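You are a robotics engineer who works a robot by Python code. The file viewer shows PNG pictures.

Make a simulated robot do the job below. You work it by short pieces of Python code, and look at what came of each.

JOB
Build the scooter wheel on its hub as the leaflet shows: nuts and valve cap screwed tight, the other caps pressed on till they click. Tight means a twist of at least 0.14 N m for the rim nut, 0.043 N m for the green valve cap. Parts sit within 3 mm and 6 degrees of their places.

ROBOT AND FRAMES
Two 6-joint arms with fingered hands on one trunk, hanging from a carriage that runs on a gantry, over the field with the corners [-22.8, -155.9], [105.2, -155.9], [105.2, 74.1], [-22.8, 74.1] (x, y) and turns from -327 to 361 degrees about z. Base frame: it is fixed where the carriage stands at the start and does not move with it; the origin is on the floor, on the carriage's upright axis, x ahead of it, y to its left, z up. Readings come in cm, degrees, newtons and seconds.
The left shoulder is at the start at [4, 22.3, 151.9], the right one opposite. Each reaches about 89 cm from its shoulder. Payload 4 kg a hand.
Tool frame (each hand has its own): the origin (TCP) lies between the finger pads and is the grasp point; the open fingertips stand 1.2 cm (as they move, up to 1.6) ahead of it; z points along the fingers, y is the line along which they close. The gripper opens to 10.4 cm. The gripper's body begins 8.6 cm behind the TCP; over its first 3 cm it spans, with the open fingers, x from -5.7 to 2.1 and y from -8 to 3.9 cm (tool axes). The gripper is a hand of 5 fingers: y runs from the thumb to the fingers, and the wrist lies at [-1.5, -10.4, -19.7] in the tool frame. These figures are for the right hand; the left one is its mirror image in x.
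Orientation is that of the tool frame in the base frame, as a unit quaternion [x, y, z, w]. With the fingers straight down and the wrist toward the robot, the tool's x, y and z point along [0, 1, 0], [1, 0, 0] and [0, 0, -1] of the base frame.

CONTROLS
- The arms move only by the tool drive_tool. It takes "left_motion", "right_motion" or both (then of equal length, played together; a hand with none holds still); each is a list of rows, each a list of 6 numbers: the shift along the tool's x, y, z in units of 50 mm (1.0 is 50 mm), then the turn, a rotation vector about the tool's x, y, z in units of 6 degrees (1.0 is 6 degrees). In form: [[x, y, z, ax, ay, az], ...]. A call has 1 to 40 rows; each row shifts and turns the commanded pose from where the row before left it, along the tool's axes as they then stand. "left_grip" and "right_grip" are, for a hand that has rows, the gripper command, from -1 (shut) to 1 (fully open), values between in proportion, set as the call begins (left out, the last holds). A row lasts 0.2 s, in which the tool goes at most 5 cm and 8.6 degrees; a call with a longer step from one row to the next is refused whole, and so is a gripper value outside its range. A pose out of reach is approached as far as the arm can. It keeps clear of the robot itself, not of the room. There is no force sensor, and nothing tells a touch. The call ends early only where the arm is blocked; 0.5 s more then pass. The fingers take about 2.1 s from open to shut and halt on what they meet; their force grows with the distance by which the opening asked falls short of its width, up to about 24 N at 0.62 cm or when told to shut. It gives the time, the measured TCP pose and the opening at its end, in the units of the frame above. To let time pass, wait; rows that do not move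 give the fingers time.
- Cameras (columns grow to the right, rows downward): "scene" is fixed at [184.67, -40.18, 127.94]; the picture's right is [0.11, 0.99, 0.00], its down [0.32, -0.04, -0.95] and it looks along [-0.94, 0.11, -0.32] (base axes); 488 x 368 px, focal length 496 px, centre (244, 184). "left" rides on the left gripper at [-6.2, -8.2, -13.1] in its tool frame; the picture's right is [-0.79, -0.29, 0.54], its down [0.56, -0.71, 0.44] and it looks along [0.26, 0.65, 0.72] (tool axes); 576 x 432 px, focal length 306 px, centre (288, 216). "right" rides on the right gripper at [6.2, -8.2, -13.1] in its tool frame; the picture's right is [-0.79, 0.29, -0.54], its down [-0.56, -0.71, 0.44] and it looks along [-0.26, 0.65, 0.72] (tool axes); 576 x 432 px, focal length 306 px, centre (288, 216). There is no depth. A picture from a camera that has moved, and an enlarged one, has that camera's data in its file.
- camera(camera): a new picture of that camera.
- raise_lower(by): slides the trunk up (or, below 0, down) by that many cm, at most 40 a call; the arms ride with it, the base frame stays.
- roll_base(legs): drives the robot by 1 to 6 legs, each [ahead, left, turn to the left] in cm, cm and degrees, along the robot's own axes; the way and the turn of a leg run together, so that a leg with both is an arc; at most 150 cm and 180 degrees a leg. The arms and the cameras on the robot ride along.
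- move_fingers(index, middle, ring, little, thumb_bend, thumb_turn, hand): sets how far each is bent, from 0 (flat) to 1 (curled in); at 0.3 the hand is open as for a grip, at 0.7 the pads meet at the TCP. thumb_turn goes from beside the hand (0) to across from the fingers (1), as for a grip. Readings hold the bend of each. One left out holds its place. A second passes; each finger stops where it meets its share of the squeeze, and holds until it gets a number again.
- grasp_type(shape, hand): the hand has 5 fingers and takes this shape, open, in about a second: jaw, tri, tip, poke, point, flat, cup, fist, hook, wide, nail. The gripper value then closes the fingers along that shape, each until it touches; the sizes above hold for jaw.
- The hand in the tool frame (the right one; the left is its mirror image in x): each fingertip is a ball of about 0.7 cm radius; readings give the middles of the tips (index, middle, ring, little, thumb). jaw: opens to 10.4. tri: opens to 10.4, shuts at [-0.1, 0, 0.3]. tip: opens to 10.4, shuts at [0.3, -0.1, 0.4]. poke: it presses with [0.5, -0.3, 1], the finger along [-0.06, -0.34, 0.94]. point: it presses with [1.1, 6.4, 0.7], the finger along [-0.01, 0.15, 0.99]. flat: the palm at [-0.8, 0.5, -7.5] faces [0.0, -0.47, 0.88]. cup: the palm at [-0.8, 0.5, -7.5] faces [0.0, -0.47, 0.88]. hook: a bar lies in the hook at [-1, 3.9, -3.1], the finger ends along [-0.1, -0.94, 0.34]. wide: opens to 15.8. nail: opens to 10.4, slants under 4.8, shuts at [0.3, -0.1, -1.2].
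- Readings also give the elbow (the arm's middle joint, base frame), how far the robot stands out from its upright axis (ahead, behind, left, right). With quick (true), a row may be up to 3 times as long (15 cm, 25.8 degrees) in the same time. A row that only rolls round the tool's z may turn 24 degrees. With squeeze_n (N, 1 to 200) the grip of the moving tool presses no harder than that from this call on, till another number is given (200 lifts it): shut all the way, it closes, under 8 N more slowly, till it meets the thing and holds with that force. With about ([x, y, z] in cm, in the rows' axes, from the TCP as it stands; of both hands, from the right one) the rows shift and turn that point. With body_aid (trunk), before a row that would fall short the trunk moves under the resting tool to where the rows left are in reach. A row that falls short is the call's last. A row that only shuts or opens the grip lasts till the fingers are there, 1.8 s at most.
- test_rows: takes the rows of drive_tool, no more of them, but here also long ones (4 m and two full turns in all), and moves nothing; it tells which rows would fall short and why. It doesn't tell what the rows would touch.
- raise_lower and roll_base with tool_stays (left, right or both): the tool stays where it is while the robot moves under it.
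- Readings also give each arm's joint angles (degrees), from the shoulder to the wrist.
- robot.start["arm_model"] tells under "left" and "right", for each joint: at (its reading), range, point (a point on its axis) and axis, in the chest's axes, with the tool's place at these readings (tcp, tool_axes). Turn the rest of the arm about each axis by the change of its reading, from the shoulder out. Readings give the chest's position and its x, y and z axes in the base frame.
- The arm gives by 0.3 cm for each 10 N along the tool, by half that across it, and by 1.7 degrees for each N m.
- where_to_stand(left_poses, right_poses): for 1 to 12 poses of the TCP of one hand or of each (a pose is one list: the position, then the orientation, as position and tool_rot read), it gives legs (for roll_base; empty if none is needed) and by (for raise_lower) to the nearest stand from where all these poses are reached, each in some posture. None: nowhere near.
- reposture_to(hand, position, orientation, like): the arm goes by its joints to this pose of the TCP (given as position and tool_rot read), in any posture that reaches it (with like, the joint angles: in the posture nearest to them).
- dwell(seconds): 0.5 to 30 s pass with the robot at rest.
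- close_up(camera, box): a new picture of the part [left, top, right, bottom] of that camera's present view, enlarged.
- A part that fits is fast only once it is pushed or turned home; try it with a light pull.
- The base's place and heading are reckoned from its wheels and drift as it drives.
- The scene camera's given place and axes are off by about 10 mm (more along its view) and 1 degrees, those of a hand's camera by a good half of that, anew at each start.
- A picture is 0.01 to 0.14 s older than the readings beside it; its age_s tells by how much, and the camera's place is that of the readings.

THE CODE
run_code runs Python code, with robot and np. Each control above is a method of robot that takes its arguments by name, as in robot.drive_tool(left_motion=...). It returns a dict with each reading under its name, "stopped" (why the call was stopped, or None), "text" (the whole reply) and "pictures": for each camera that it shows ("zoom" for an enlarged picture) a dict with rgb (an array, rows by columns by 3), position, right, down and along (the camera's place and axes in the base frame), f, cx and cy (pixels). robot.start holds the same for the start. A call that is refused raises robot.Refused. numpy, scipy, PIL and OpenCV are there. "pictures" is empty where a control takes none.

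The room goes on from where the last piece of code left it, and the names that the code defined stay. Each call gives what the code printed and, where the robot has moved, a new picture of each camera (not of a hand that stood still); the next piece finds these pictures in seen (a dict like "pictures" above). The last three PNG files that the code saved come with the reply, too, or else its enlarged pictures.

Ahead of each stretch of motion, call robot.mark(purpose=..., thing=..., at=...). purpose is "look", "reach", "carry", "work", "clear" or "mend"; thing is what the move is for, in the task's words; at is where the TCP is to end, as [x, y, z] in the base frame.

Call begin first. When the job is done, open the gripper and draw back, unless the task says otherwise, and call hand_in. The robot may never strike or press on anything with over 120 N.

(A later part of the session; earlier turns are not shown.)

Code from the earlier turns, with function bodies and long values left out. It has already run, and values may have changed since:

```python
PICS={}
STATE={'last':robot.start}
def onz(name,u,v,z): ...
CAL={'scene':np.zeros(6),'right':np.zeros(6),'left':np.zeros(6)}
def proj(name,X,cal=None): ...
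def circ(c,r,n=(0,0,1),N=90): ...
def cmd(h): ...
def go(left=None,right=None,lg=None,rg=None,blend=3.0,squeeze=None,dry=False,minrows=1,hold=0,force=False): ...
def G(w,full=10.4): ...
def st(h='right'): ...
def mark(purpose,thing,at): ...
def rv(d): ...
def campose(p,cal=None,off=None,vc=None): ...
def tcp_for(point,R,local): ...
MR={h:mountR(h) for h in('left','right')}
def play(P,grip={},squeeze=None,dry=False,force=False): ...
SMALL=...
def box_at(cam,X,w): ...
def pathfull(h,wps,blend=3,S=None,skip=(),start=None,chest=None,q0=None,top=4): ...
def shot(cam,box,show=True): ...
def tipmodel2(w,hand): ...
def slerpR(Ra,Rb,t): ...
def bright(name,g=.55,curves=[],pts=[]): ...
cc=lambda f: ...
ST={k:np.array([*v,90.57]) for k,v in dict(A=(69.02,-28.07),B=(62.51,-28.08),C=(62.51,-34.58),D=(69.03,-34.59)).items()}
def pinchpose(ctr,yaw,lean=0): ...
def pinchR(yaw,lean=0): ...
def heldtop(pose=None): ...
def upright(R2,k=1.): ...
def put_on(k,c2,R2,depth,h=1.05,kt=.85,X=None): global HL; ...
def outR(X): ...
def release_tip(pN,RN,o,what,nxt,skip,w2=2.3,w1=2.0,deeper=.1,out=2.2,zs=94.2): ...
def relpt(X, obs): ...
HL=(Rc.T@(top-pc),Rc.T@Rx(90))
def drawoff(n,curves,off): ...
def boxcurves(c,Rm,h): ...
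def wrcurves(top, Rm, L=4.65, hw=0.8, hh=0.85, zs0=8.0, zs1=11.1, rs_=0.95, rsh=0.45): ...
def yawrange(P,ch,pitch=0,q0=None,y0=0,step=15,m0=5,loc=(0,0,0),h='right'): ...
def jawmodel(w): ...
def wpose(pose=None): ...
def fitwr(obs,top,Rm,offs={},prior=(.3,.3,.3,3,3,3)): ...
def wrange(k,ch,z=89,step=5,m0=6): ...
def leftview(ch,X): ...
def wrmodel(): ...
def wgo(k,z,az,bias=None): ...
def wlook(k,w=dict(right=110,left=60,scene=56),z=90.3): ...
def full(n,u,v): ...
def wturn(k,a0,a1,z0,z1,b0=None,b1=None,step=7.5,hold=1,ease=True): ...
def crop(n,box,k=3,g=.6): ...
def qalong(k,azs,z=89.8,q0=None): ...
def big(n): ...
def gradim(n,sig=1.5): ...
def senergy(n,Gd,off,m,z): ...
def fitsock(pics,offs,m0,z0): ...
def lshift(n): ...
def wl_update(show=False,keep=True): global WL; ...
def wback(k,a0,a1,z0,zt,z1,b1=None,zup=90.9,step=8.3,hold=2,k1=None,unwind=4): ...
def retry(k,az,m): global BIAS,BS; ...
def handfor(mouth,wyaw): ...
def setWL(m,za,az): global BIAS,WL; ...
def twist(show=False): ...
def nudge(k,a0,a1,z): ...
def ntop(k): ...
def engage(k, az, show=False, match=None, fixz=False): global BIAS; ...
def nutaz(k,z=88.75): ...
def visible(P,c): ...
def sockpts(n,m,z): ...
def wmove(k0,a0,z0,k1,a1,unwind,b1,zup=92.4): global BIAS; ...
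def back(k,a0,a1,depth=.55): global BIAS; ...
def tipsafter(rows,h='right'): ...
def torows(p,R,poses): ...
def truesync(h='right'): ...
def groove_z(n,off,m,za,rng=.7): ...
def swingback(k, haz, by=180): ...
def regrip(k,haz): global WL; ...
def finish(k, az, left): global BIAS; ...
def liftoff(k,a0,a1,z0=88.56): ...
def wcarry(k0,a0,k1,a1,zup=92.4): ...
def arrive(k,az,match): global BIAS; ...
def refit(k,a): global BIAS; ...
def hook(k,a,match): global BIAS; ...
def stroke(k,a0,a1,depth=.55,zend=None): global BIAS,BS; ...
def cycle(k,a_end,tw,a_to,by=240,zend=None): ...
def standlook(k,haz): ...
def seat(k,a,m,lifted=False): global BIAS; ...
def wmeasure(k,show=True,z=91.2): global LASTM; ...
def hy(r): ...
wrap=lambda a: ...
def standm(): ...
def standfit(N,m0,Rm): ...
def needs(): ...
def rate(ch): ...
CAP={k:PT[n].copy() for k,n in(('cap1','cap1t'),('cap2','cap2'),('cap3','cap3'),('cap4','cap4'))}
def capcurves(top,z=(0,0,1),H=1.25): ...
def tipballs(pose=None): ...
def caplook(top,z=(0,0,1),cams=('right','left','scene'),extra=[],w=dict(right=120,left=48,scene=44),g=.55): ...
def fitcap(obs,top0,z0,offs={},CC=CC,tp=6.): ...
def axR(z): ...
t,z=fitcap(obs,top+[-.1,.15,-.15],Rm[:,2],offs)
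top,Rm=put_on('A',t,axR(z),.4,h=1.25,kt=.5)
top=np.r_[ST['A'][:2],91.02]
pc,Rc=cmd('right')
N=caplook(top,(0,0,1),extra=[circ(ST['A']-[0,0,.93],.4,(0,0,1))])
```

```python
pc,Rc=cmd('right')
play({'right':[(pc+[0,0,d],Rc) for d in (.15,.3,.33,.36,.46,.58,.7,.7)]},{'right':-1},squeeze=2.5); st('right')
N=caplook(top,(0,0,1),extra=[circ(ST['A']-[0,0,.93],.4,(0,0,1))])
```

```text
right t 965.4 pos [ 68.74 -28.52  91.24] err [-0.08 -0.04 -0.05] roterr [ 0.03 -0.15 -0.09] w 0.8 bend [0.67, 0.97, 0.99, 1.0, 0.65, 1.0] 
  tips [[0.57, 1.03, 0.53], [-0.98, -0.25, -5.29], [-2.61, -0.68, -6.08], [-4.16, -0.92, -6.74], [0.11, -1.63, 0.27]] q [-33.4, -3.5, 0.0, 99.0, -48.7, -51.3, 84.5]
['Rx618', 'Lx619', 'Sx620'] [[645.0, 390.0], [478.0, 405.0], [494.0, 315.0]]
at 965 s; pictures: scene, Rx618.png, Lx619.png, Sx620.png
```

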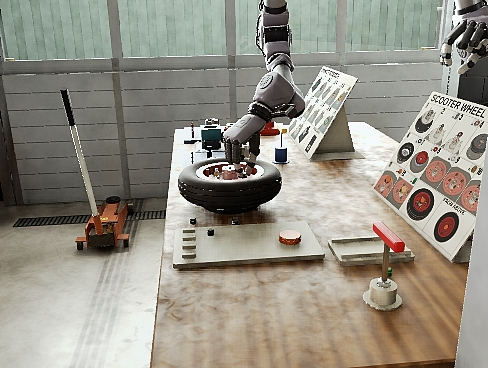

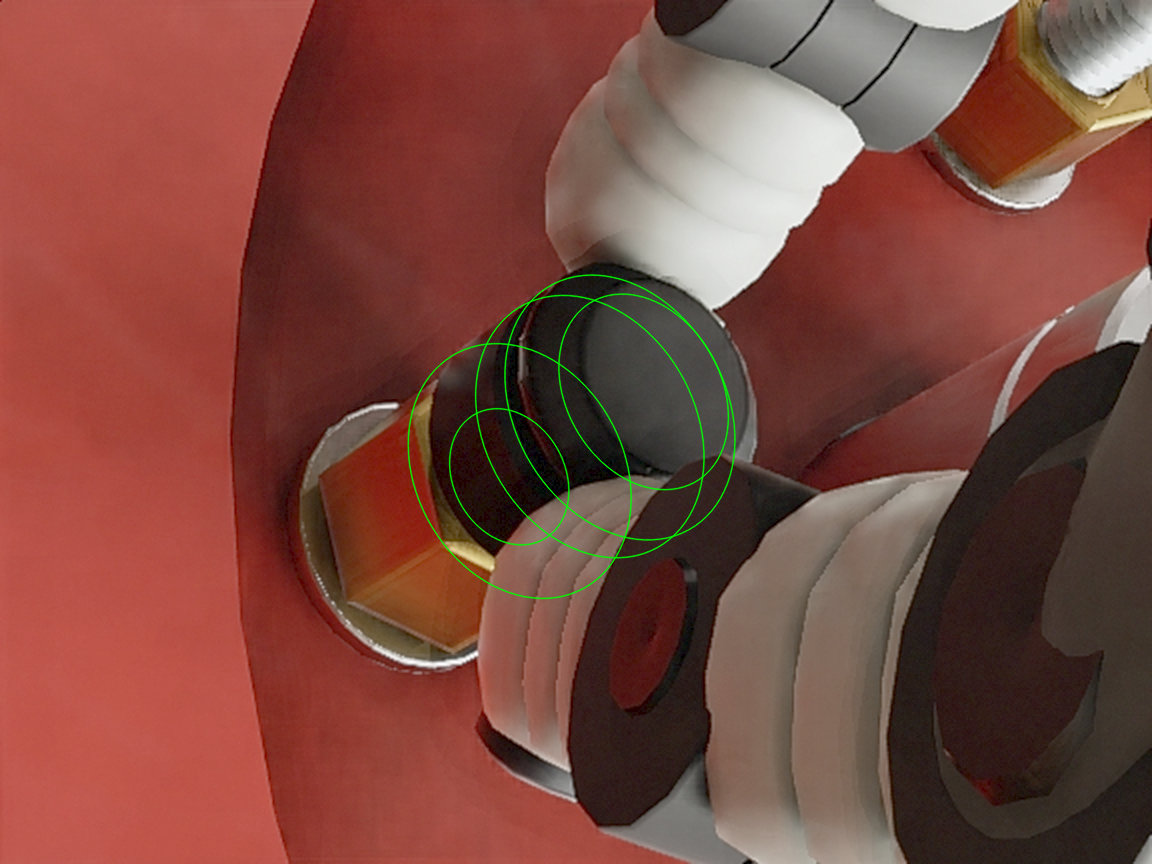

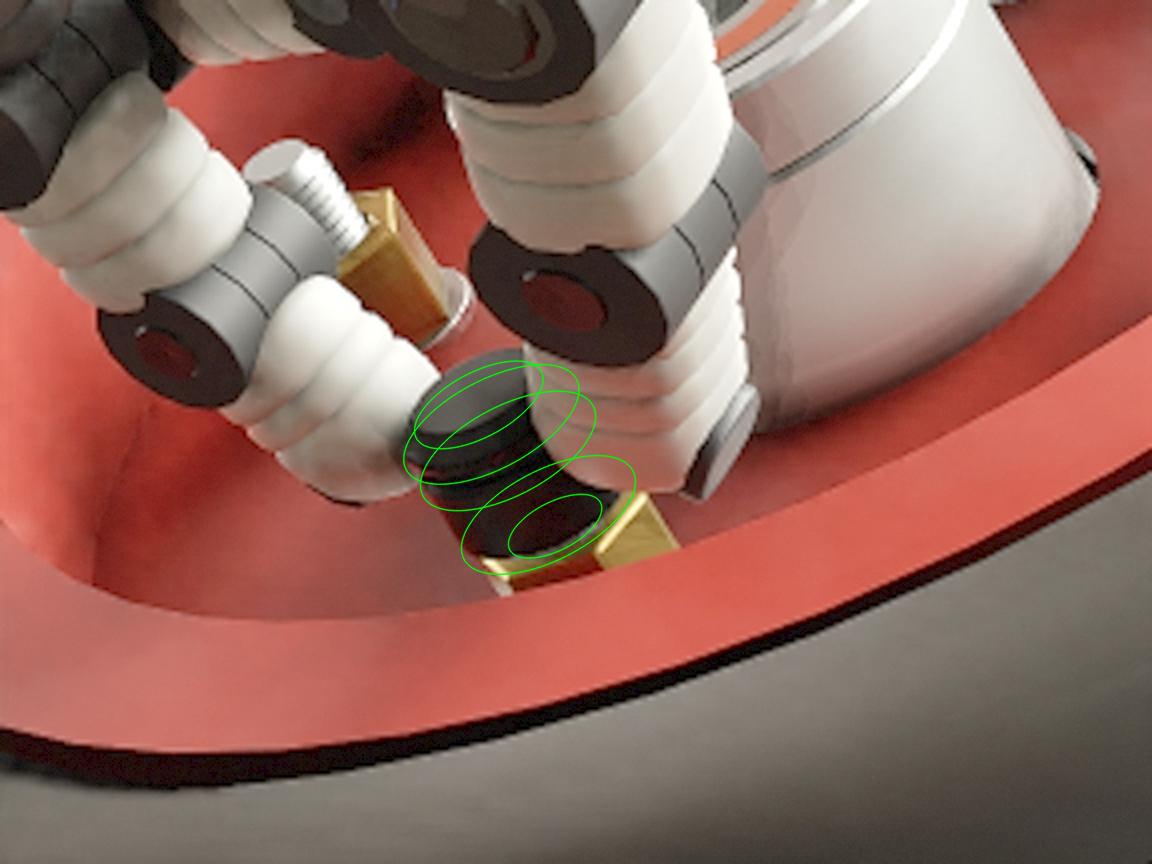

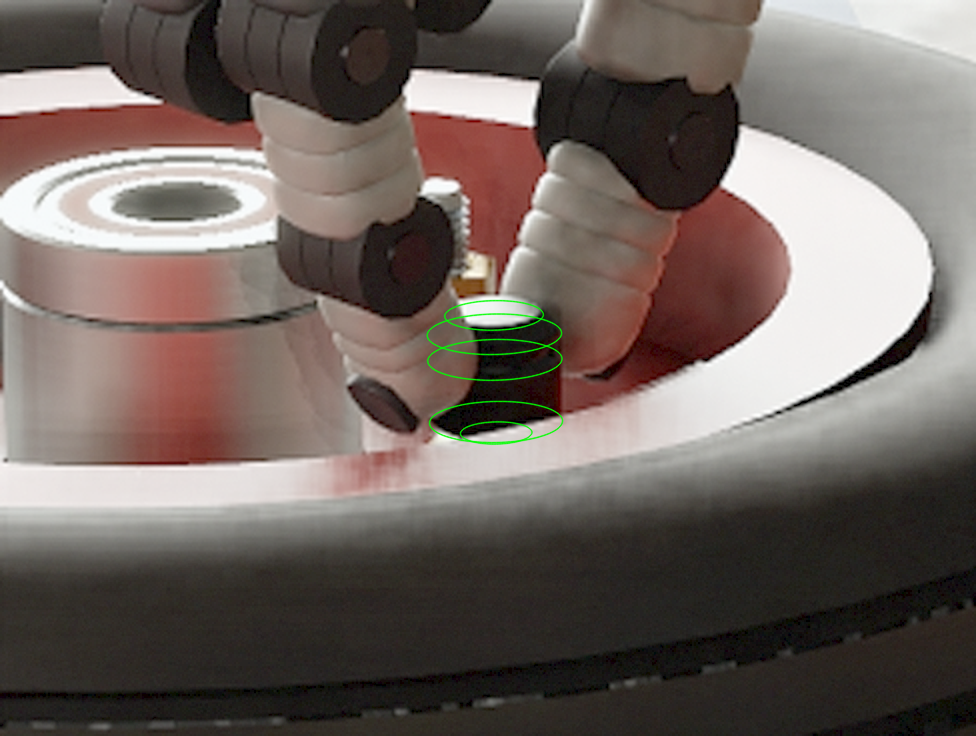

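```python
pc,Rc=cmd('right')
play({'right':[(pc+[0,0,d],Rc) for d in (.12,.26,.35)]}); st('right')
N=caplook(top,(0,0,1),cams=('left','scene'))
```

```text
right t 966.3 pos [ 68.77 -28.59  91.61] err [-0.05 -0.11 -0.03] roterr [ 0.03 -0.15 -0.2 ] w 0.9 bend [0.69, 0.97, 0.99, 1.0, 0.65, 1.0] 
  tips [[0.64, 0.73, 0.4], [-0.98, -0.25, -5.29], [-2.61, -0.68, -6.08], [-4.16, -0.92, -6.74], [0.13, -1.49, 0.3]] q [-33.5, -3.6, 0.0, 99.9, -48.3, -51.8, 83.8]
['Lx621', 'Sx622'] [[475.0, 406.0], [494.0, 315.0]]
at 966 s; pictures: scene, right, Lx621.png, Sx622.png
```

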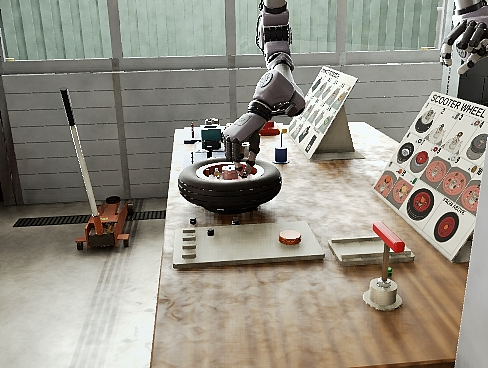

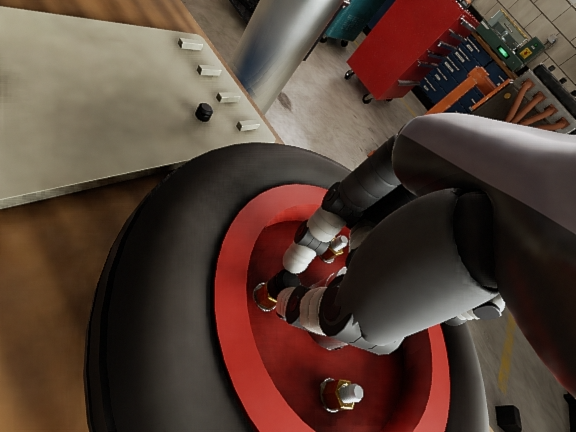

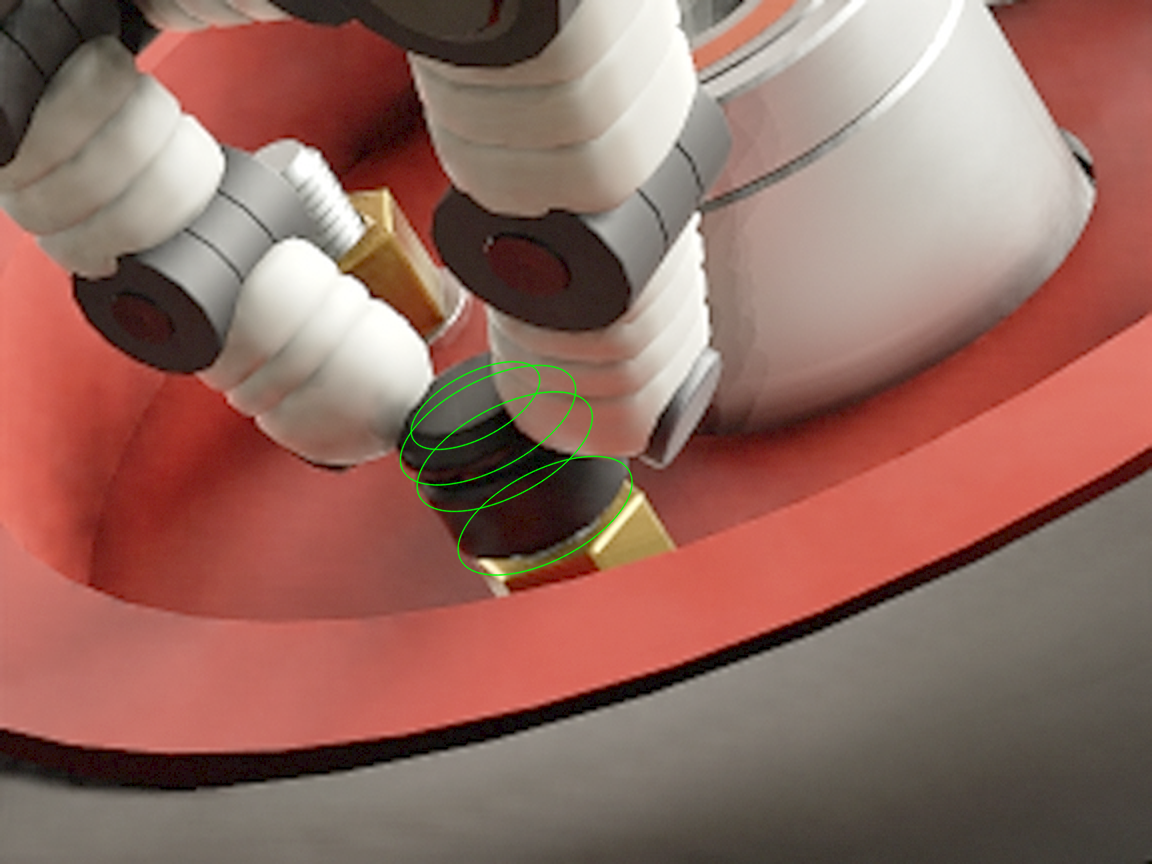

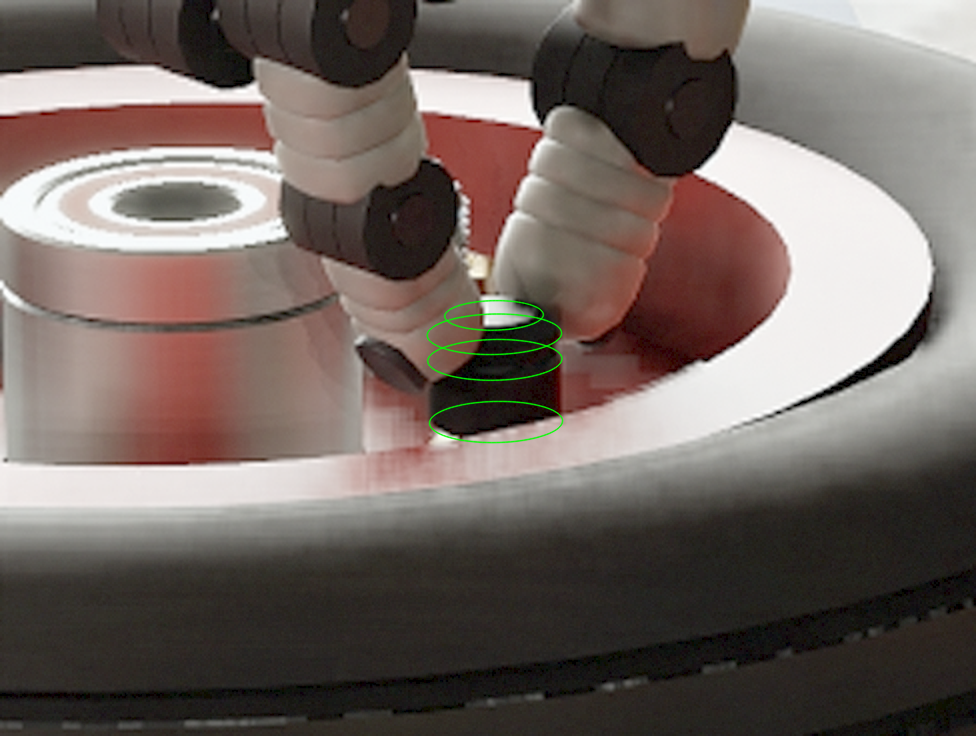

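```python
SMALL['nA']=(ST['A'][:2],.75,91.08)
def reach_tip(pN,RN,what,nxt,w=2.7,o=np.zeros(3),out=0,zs=94.3,dry=False,skip=()):
    pc,Rc=cmd('right')
    Wr=[(np.r_[pc[:2],zs],Rc,1.6),(np.r_[(pN+o*(out+.5))[:2],zs],RN,4),(pN+o*out+[0,0,4.0],RN,3)]+([(pN+o*out*.15+[0,0,.9],RN,1.5)] if out else [])+[(pN,RN,1)]
    BL=[1.2,3,2,.5,.5]
    pathfull('right',Wr,BL,tipmodel2(w,'right'),skip=skip,top=7)
    if dry: return
    mark('reach',nxt,pN); go(right=Wr,blend=BL,rg=G(w),squeeze=200,hold=1); st('right')
    I_,T_=tipballs(); print('balls',I_.round(2),T_.round(2)); return (I_+T_)/2
for y in (0,15,30):
    pN,RN=pinchpose(CAP['cap4']+[0,0,-.40],y); reach_tip(pN,RN,'','',dry=True,skip=('nA','studs'))
```

```text
right rows 14 ikerr 0 qmin [-34.  -4.  66. -48. -54.  17.] qmax [ -4.  21. 105.   7. -22.  83.] [(-0.05, 'thumb', 'tray'), (0.18, 'index', 'tray'), (0.56, 'thumb', 'cap4'), (0.7, 'index', 'cap4'), (1.26, 'thumb', 'red'), (1.51, 'index', 'red'), (1.71, 'thumb', 'tyre')]
right rows 16 ikerr 0 qmin [-34.  -4.  68. -48. -54. -18.] qmax [ -4.  26. 106.  36. -26.  83.] [(-0.05, 'thumb', 'tray'), (0.18, 'index', 'tray'), (0.58, 'thumb', 'cap4'), (0.71, 'index', 'cap4'), (1.29, 'thumb', 'red'), (1.55, 'index', 'red'), (1.69, 'thumb', 'tyre')]
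right rows 18 ikerr 0 qmin [-35.  -4.  65. -48. -54. -48.] qmax [ -0.  30. 106.  59. -34.  83.] [(-0.05, 'thumb', 'tray'), (0.18, 'index', 'tray'), (0.59, 'thumb', 'cap4'), (0.74, 'index', 'cap4'), (1.33, 'thumb', 'red'), (1.59, 'index', 'red'), (1.7, 'thumb', 'tyre')]
at 966 s; pictures: none, as the robot has not moved
```

```python
pN,RN=pinchpose(CAP['cap4']+[0,0,-.38],0); mid=reach_tip(pN,RN,'black cap','black cap',skip=('nA','studs')); print(mid-CAP['cap4'])
N=caplook(CAP['cap4'],cams=('right','scene'))
tA=np.r_[ST['A'][:2],91.07]; n=shot('left',box_at('left',tA-[0,0,.7],40),False); bright(n,.55,capcurves(tA))
```

```text
right rows 14 ikerr 0 qmin [-34.  -4.  66. -48. -54.  17.] qmax [ -4.  21. 105.   7. -22.  83.] [(-0.03, 'thumb', 'tray'), (0.2, 'index', 'tray'), (0.56, 'thumb', 'cap4'), (0.71, 'index', 'cap4'), (1.26, 'thumb', 'red'), (1.51, 'index', 'red'), (1.71, 'thumb', 'tyre')]
right t 969.5 pos [ 86.81 -37.78  84.39] err [-0.01 -0.13  0.22] roterr [-0.09  0.17 -0.09] w 2.82 bend [0.6, 0.93, 0.95, 0.96, 0.59, 1.0] 
  tips [[0.7, 2.05, 0.41], [-0.99, -0.29, -4.8], [-2.58, -0.71, -5.51], [-4.27, -0.99, -6.19], [-0.06, -2.2, 0.27]] q [-4.7, 15.8, 0.0, 66.9, 6.2, -23.1, 17.3]
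balls [ 89.   -37.64  84.13] [ 84.7  -37.27  83.98]
[ 0.04 -0.07 -0.16]
['Rx623', 'Sx624'] [[653.0, 372.0], [487.0, 306.0]]
at 970 s; pictures: scene, right, Rx623.png, Sx624.png, Lx625.png
```

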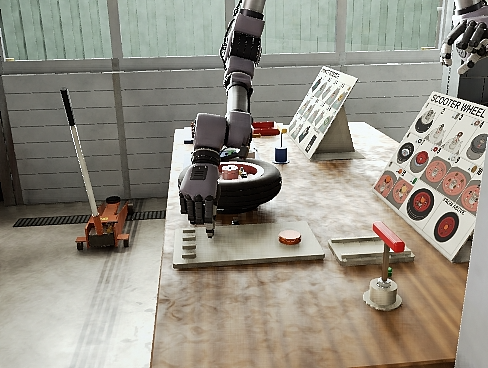

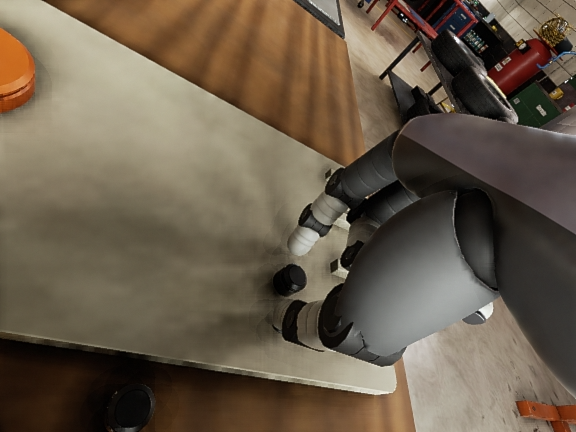

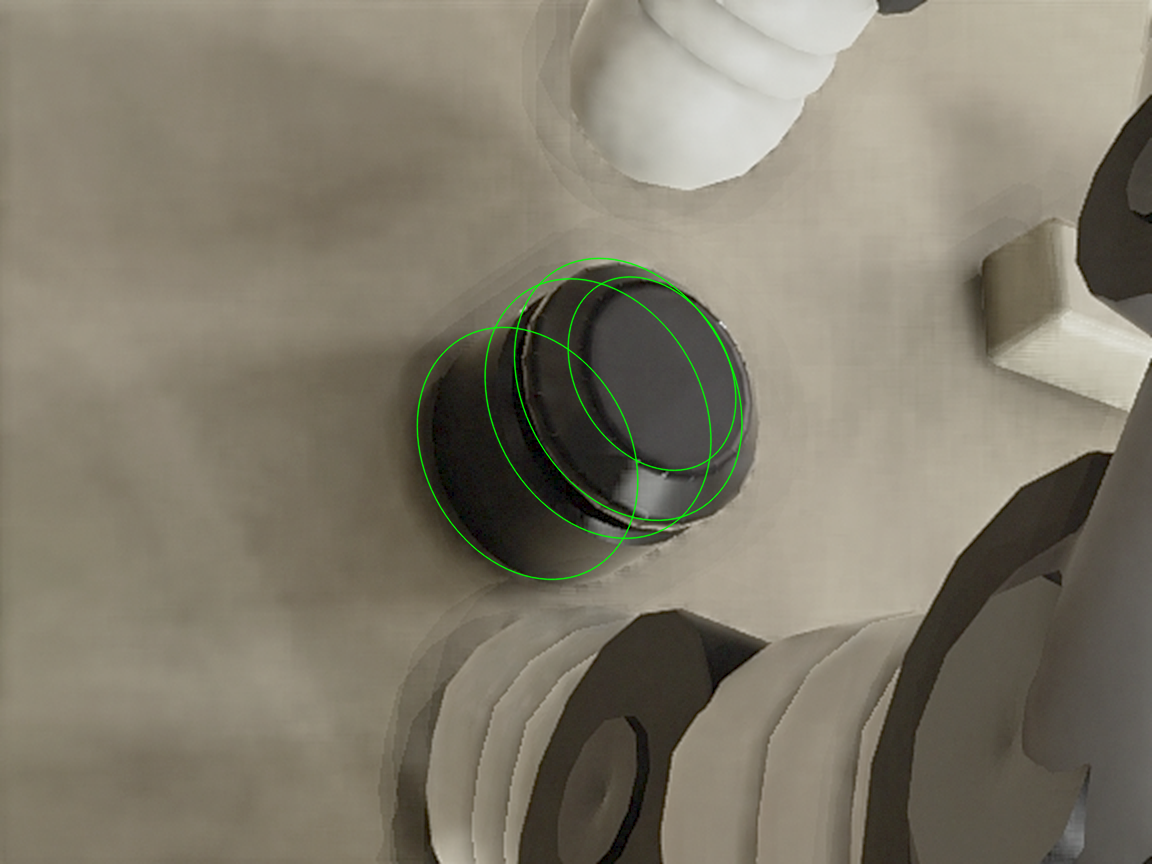

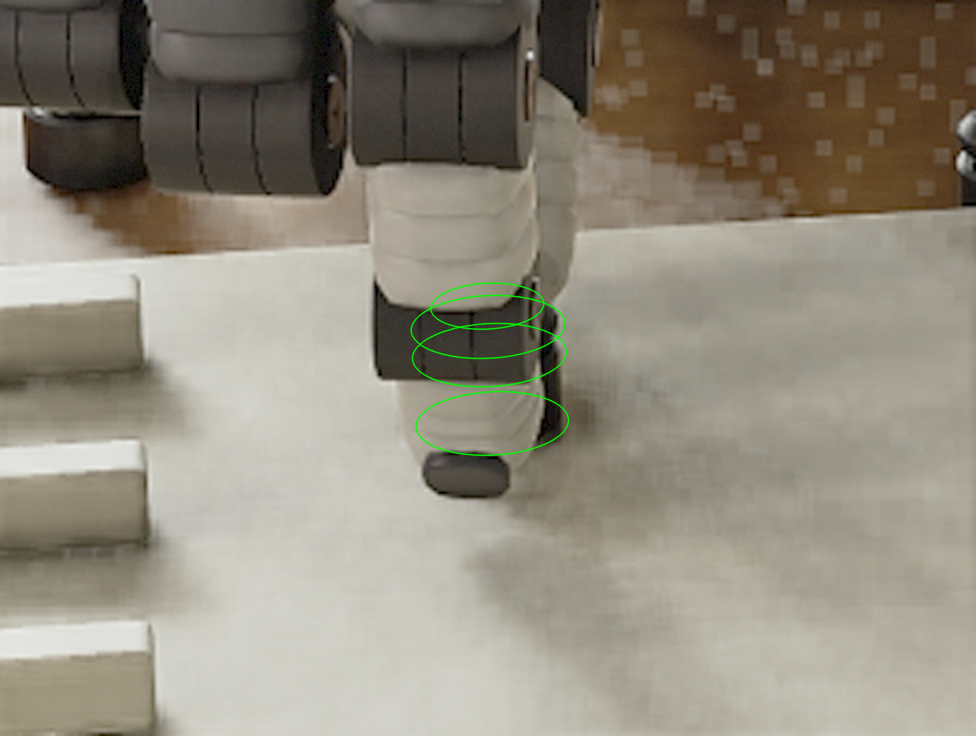

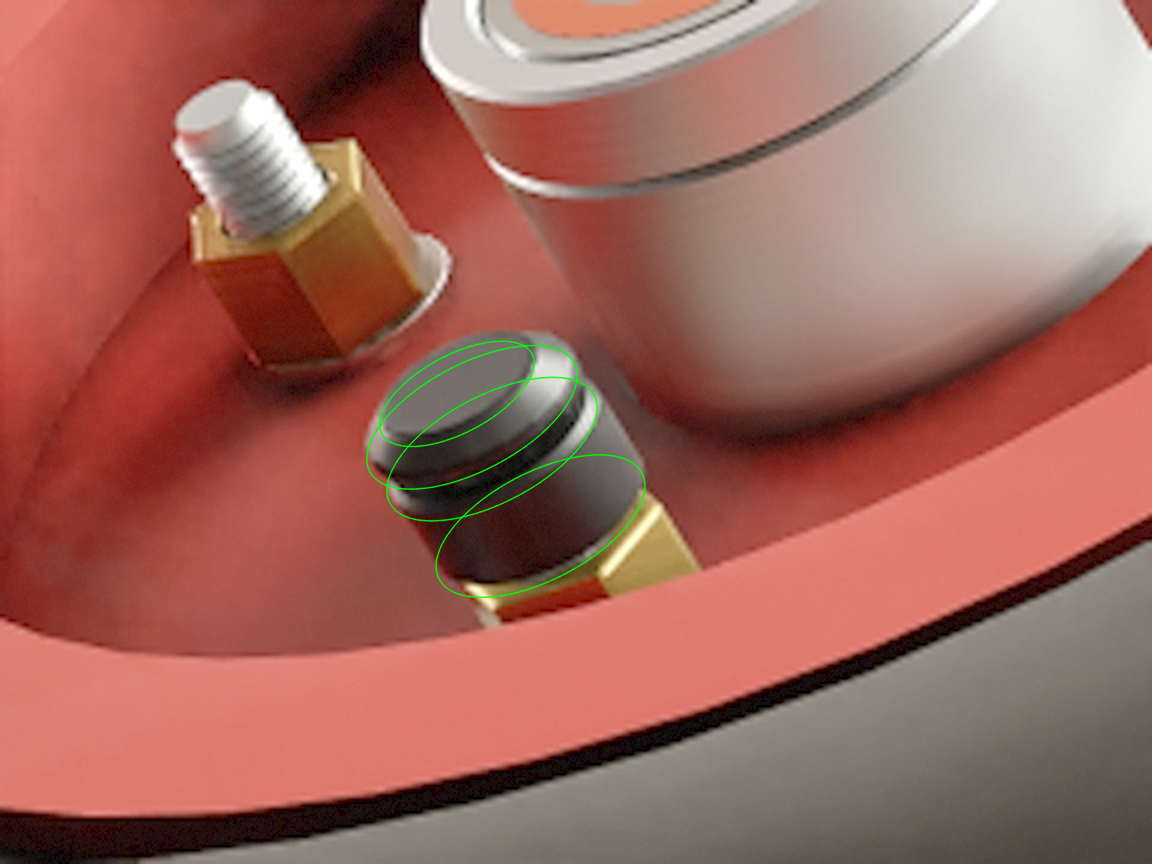

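```python
def inhand(n,uv,z):
    X=onz(n,*uv,z); c,Rc_=campose(PICS[n]); H=Rc_@np.linalg.inv(rv(CAL['right'][3:]))@MR['right'].T if False else None
    return X
def camxy(n,uv): p=PICS[n]; return (np.array(uv)/p['scale']-[p['cx'],p['cy']])/p['f']*306
print(camxy('Rx603',(648,382)),camxy('Rx623',(666,377)),camxy('Rx606',(650,415)))
X=onz('Rx623',666,377,84.25); print(X,X-mid)
```

```text
[10.5 58.8] [ 9.38 59.27] [ 8.71 61.23]
[ 86.78 -37.44  84.25] [-0.06  0.02  0.2 ]
at 970 s; pictures: none, as the robot has not moved
```

```python
HLA=HL; print('held top in hand',HLA[0])
PCH=HLA[0]-HLA[1][:,2]*.42   # point of the cap's axis at pinch height, in the hand
def pick_cap(d,k,yaw,lean=0,gap=.45,first=None,sq=8):
    global HL
    pc,Rc=cmd('right'); go(right=[(pc+np.array(d),Rc,.4)])
    play({'right':[cmd('right')]*6},{'right':-1},squeeze=sq); st('right')
    if STATE['last']['right_grip_width']<.6: raise RuntimeError('no cap in the pinch')
    pc,Rc=cmd('right'); HL=(PCH+Rc.T[:,2]*.42,Rc.T)
    Rr=pinchR(yaw,lean); pB=tcp_for(ST[k]+[0,0,gap+1.25],Rr,HL[0]); mark('carry','black cap',pB); zs=94.3
    Wr=[(pc+[0,0,1.2],Rc,1.0)]+([(pc+first,Rc,2.5)] if first is not None else [])
    q=Wr[-1][0]; Wr+=[(np.r_[q[:2],zs],slerpR(Rc,Rr,.15),3.5),(np.r_[pB[:2],zs],Rr,4),(pB,Rr,1.2)]
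    bl=[.5]+[2]*(len(Wr)-4)+[2.5,1.2,1]
    S=tipmodel2(1.2,'right'); S['part']=np.array([np.r_[HL[0]-HL[1][:,2]*.62,.8]])
    pathfull('right',Wr,bl,S,skip=('tray','table','studs'))
    go(right=Wr,blend=bl,hold=1); st('right')
    return heldtop()
SMALL.pop('cap4')
top,Rm=pick_cap([-.03,0,-.12],'C',-60)
N=caplook(top,Rm[:,2],extra=[circ(ST['C'],.37,(0,0,1)),circ(ST['C']-[0,0,.93],.4,(0,0,1))])
```

```text
held top in hand [ 0.36 -0.28  0.04]
right t 972.4 pos [ 86.82 -37.66  84.35] err [ 0.03 -0.01  0.3 ] roterr [-0.07  0.33 -0.09] w 1.24 bend [0.69, 1.0, 1.0, 1.0, 0.65, 1.0] 
  tips [[0.58, 0.96, 0.38], [-0.99, -0.29, -5.72], [-2.69, -0.53, -6.52], [-4.23, -0.83, -6.98], [-0.14, -1.39, 0.19]] q [-4.5, 15.7, 0.0, 66.7, 6.2, -23.1, 17.3]
right rows 13 ikerr 0 qmin [-41.   6.  67. -42. -62.  17.] qmax [ -5.  18. 107.   6. -23. 100.] [(1.2, 'part', 'nC'), (1.37, 'index', 'red'), (1.42, 'index', 'valve'), (1.43, 'part', 'tyre')]
right t 975.4 pos [ 62.1  -35.01  92.32] err [-0.12 -0.08 -0.  ] roterr [-0.06 -0.19  0.29] w 1.19 bend [0.68, 1.0, 1.0, 1.0, 0.65, 1.0] 
  tips [[0.58, 0.96, 0.38], [-0.97, -0.22, -5.88], [-2.65, -0.43, -6.53], [-4.25, -0.69, -7.08], [0.03, -1.39, 0.24]] q [-40.6, 6.0, 0.0, 103.4, -41.7, -60.1, 99.9]
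['Rx626', 'Lx627', 'Sx628'] [[649.0, 392.0], [478.0, 403.0], [495.0, 319.0]]
at 975 s; pictures: scene, right, Rx626.png, Lx627.png, Sx628.png
```

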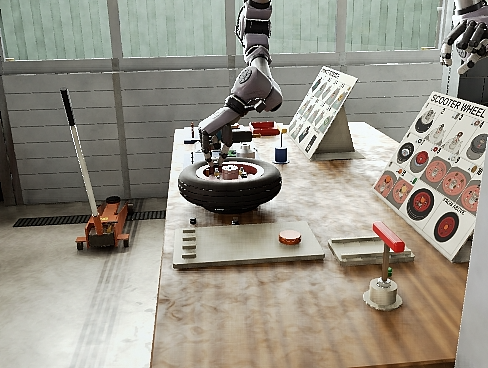

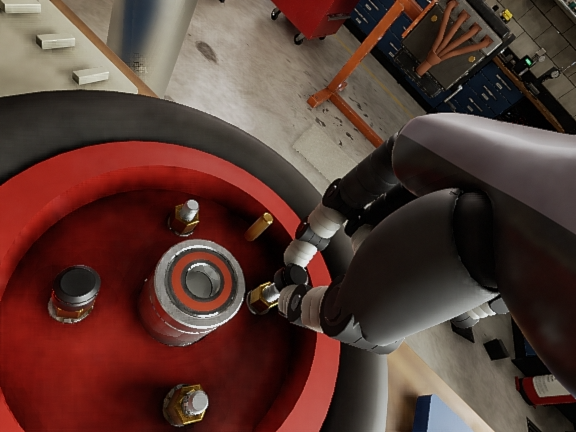

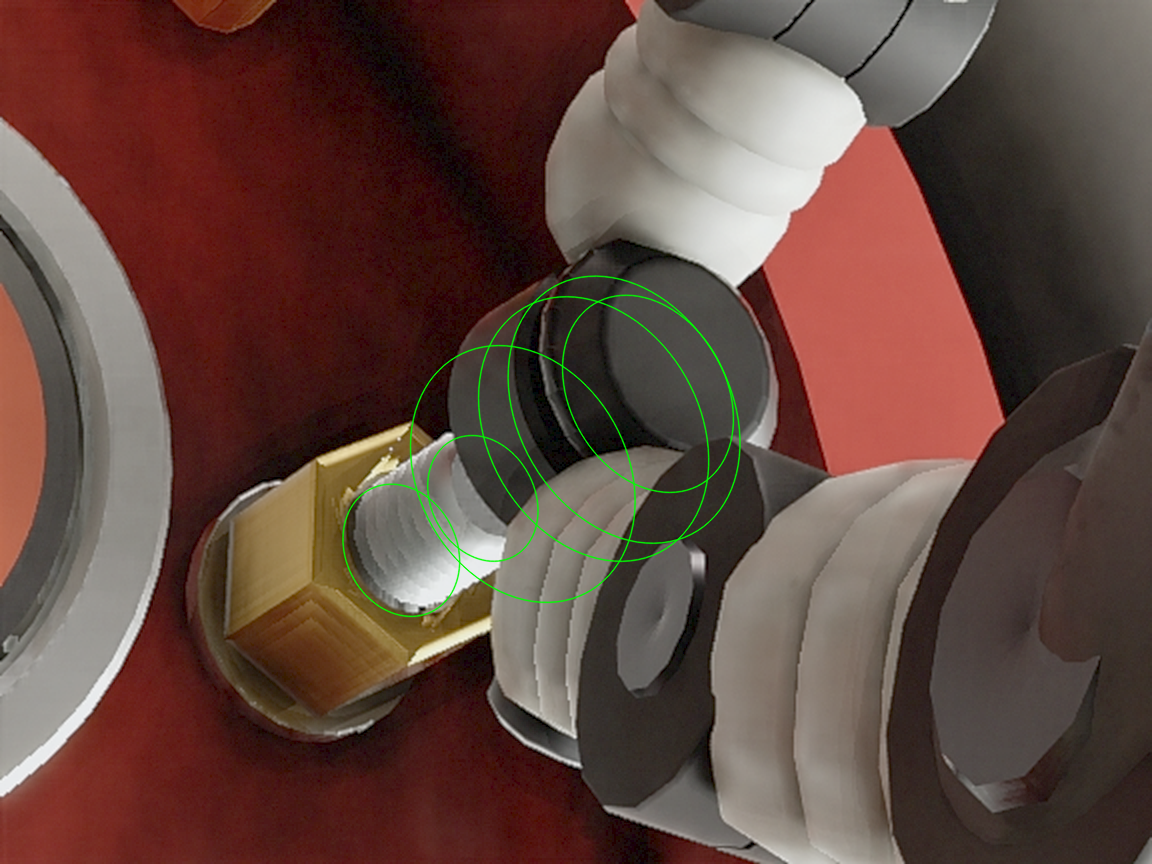

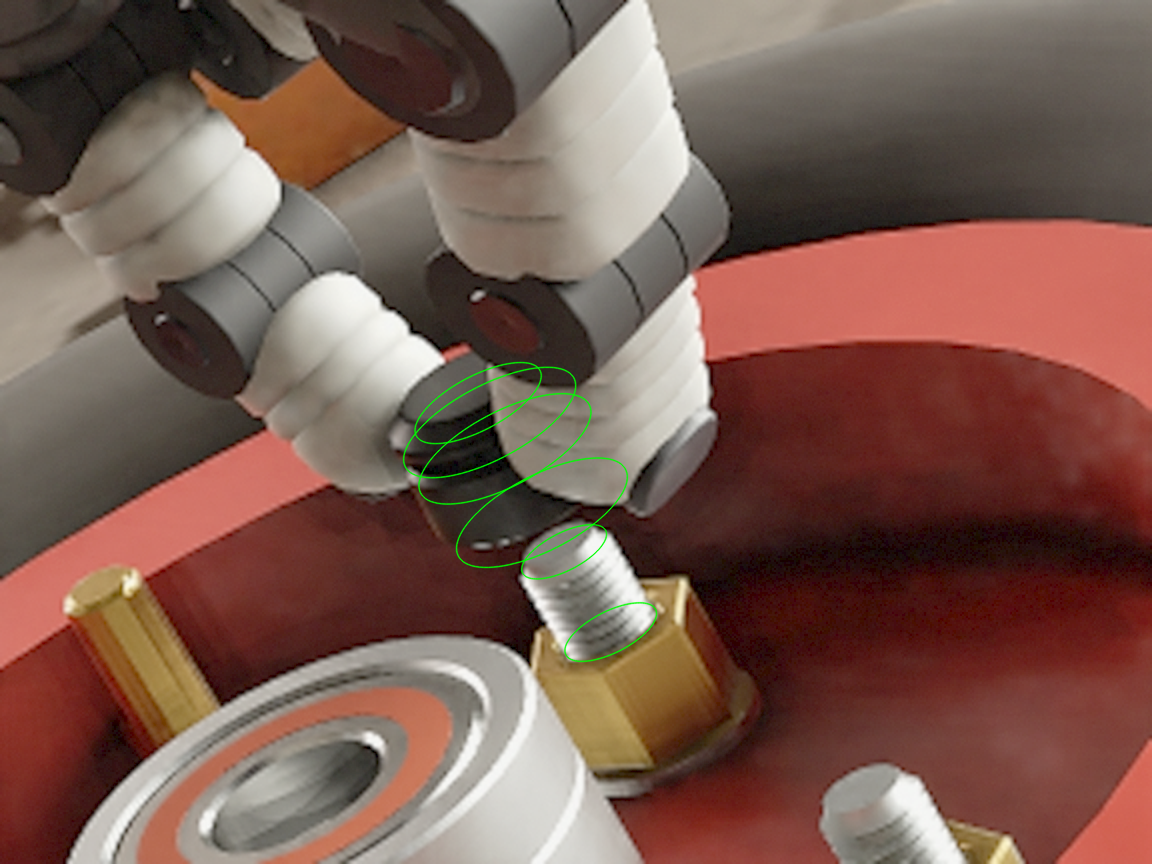

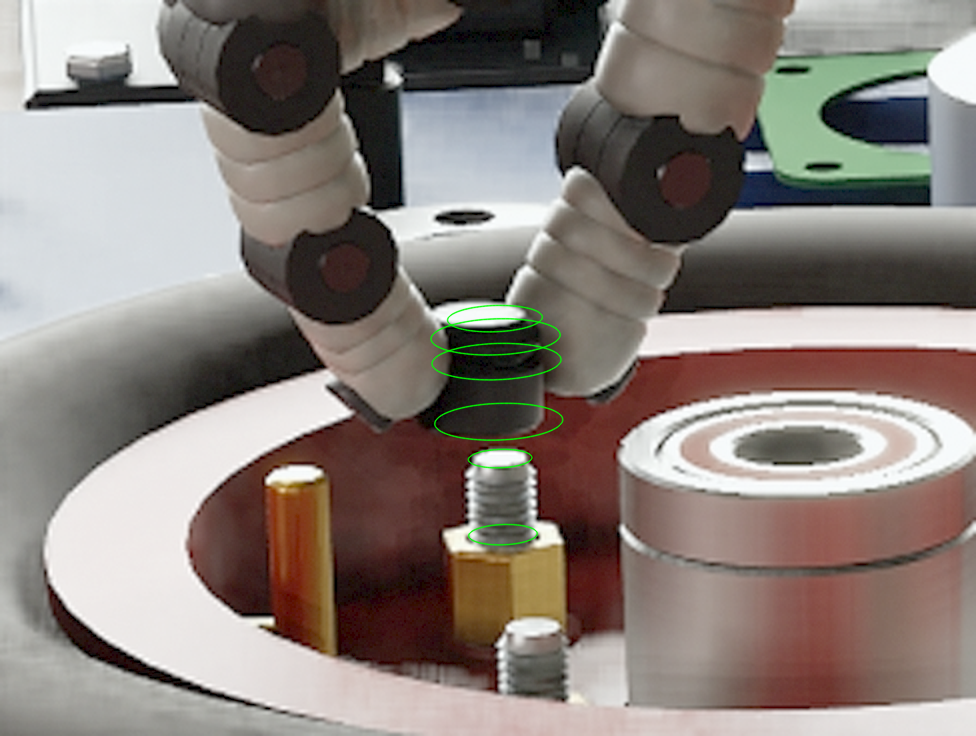

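```python
nR,nL,nS=N
offs={nR:np.array([5,-4]),nL:np.array([558,549])-proj(nL,ST['C']),nS:np.array([501,458])-proj(nS,ST['C'])}; print(offs)
obs=[(nR,'t',[(603,330),(625,400),(660,256),(735,295),(768,375),(620,275),(690,445)]),(nR,'b',[(448,385),(452,440),(475,490),(505,525),(465,332)]),(nR,'s',[(517,365),(527,425),(550,468)]),(nR,'side',[(520,293)]),
(nL,'t',[(402,415),(430,430),(470,418),(440,370)]),(nL,'b',[(455,545),(485,549),(530,538),(570,517)]),(nL,'side',[(425,505)]),
(nS,'t',[(480,299),(526,313),(480,326),(435,315)]),(nS,'b',[(480,437),(520,432),(440,432)]),(nS,'side',[(544,400),(545,412)])]
t,z=fitcap(obs,top+[0,-.15,.1],Rm[:,2],offs); print(t-z*1.25-ST['C'])
```

```text
{'Rx626': array([ 5, -4]), 'Lx627': array([-6.03, -2.8 ]), 'Sx628': array([ 0.82, -0.59])}
top [ 62.46 -34.8   92.33] tilt [0.4 1.3] sd [0.02 0.02 0.01 1.1  1.5 ] rms 1.67
[-0.03 -0.26  0.51]
at 975 s; pictures: Rx626.png, Lx627.png, Sx628.png
```

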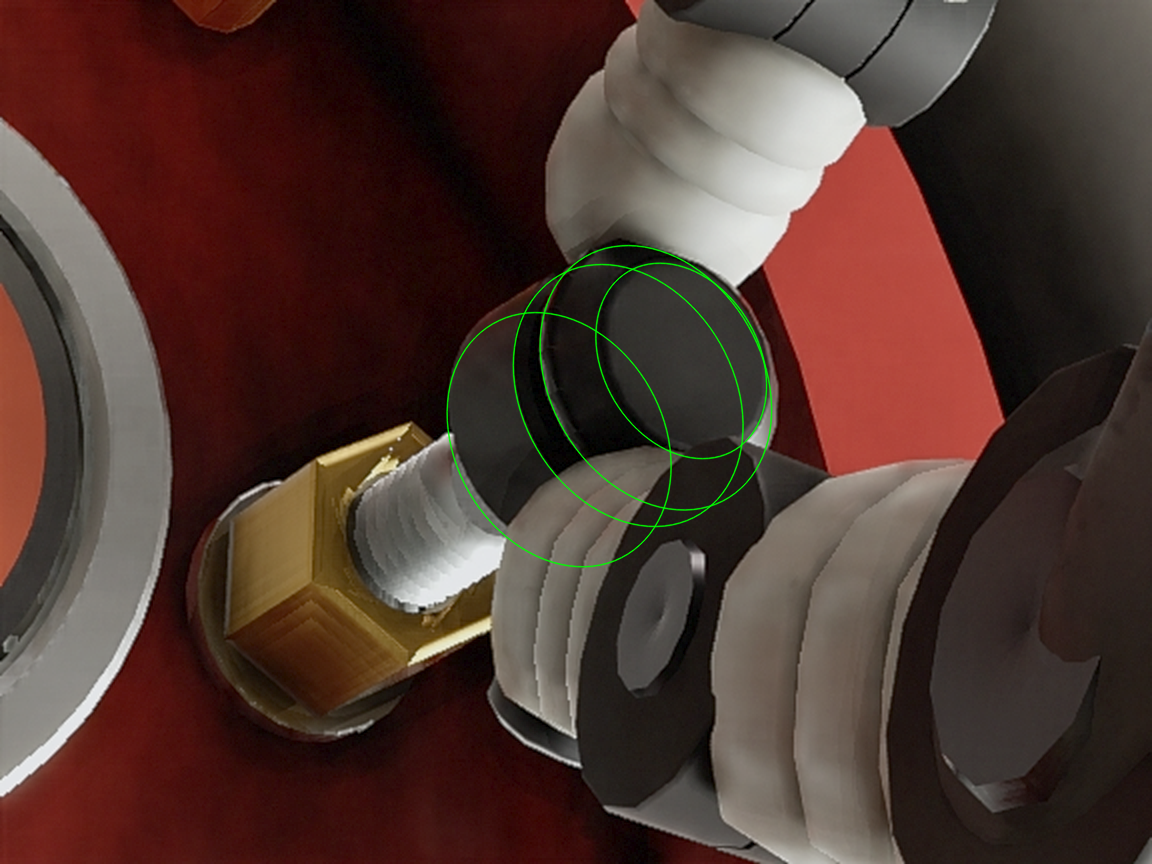

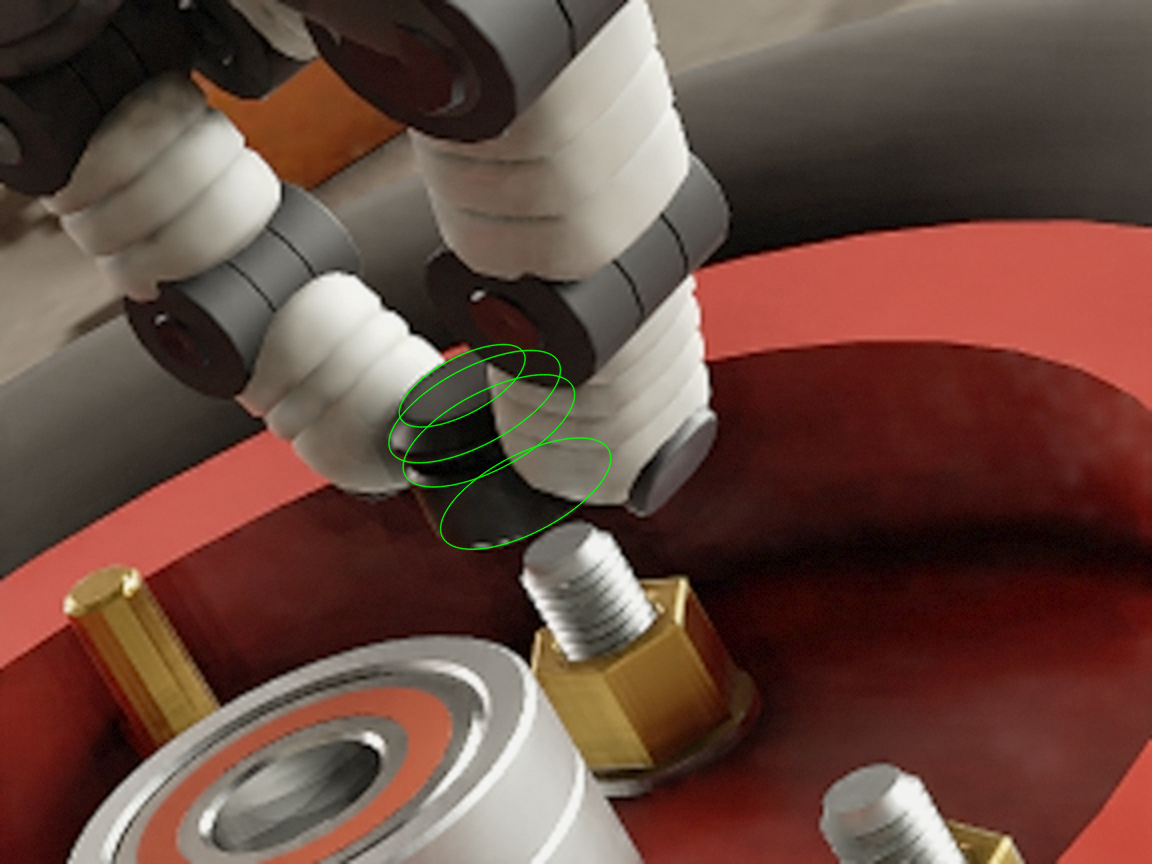

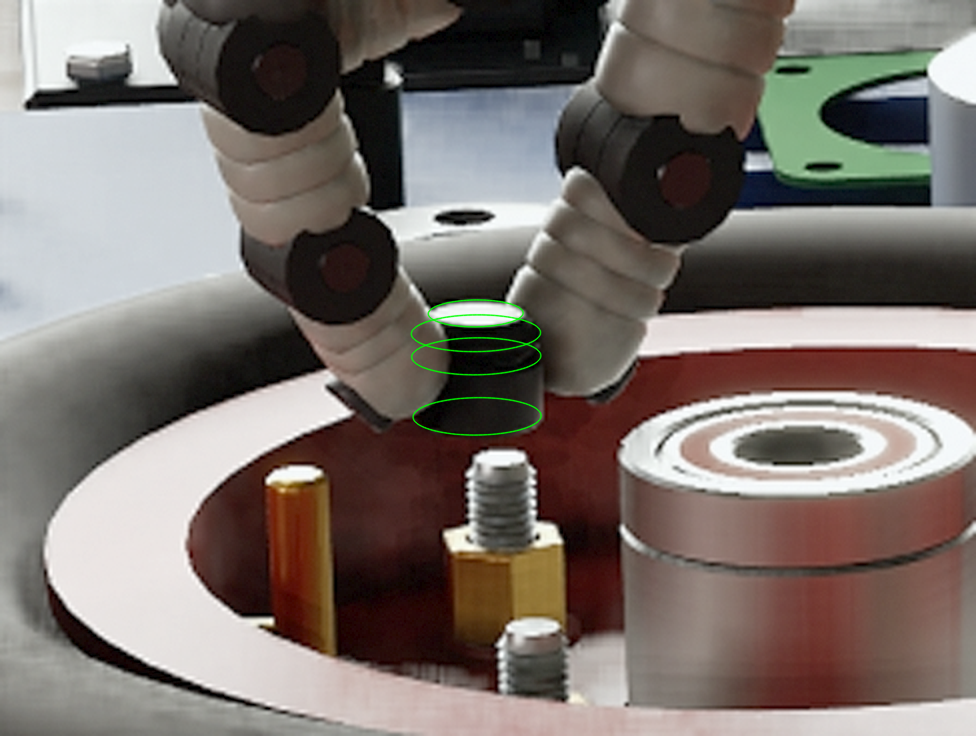

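```python
t=t+[.01,.02,-.01]
top,Rm=put_on('C',t,axR(np.array([0,.008,1])),.4,h=1.25,kt=.5)
print(top-ST['C']); N=caplook(top,Rm[:,2],cams=('left','scene'),extra=[circ(ST['C']-[0,0,.93],.4,(0,0,1))])
```

```text
right t 976.6 pos [ 62.3  -34.73  91.46] err [ 0.07 -0.02  0.04] roterr [ 0.04 -0.04 -0.05] w 1.19 bend [0.68, 1.0, 1.0, 1.0, 0.65, 1.0] 
  tips [[0.58, 0.96, 0.38], [-0.97, -0.22, -5.88], [-2.65, -0.43, -6.53], [-4.25, -0.69, -7.08], [0.03, -1.39, 0.24]] q [-39.7, 5.5, 0.0, 101.4, -42.2, -59.2, 100.6]
[-0.    0.    0.85]
['Lx629', 'Sx630'] [[473.0, 405.0], [498.0, 322.0]]
at 977 s; pictures: scene, right, Lx629.png, Sx630.png
```

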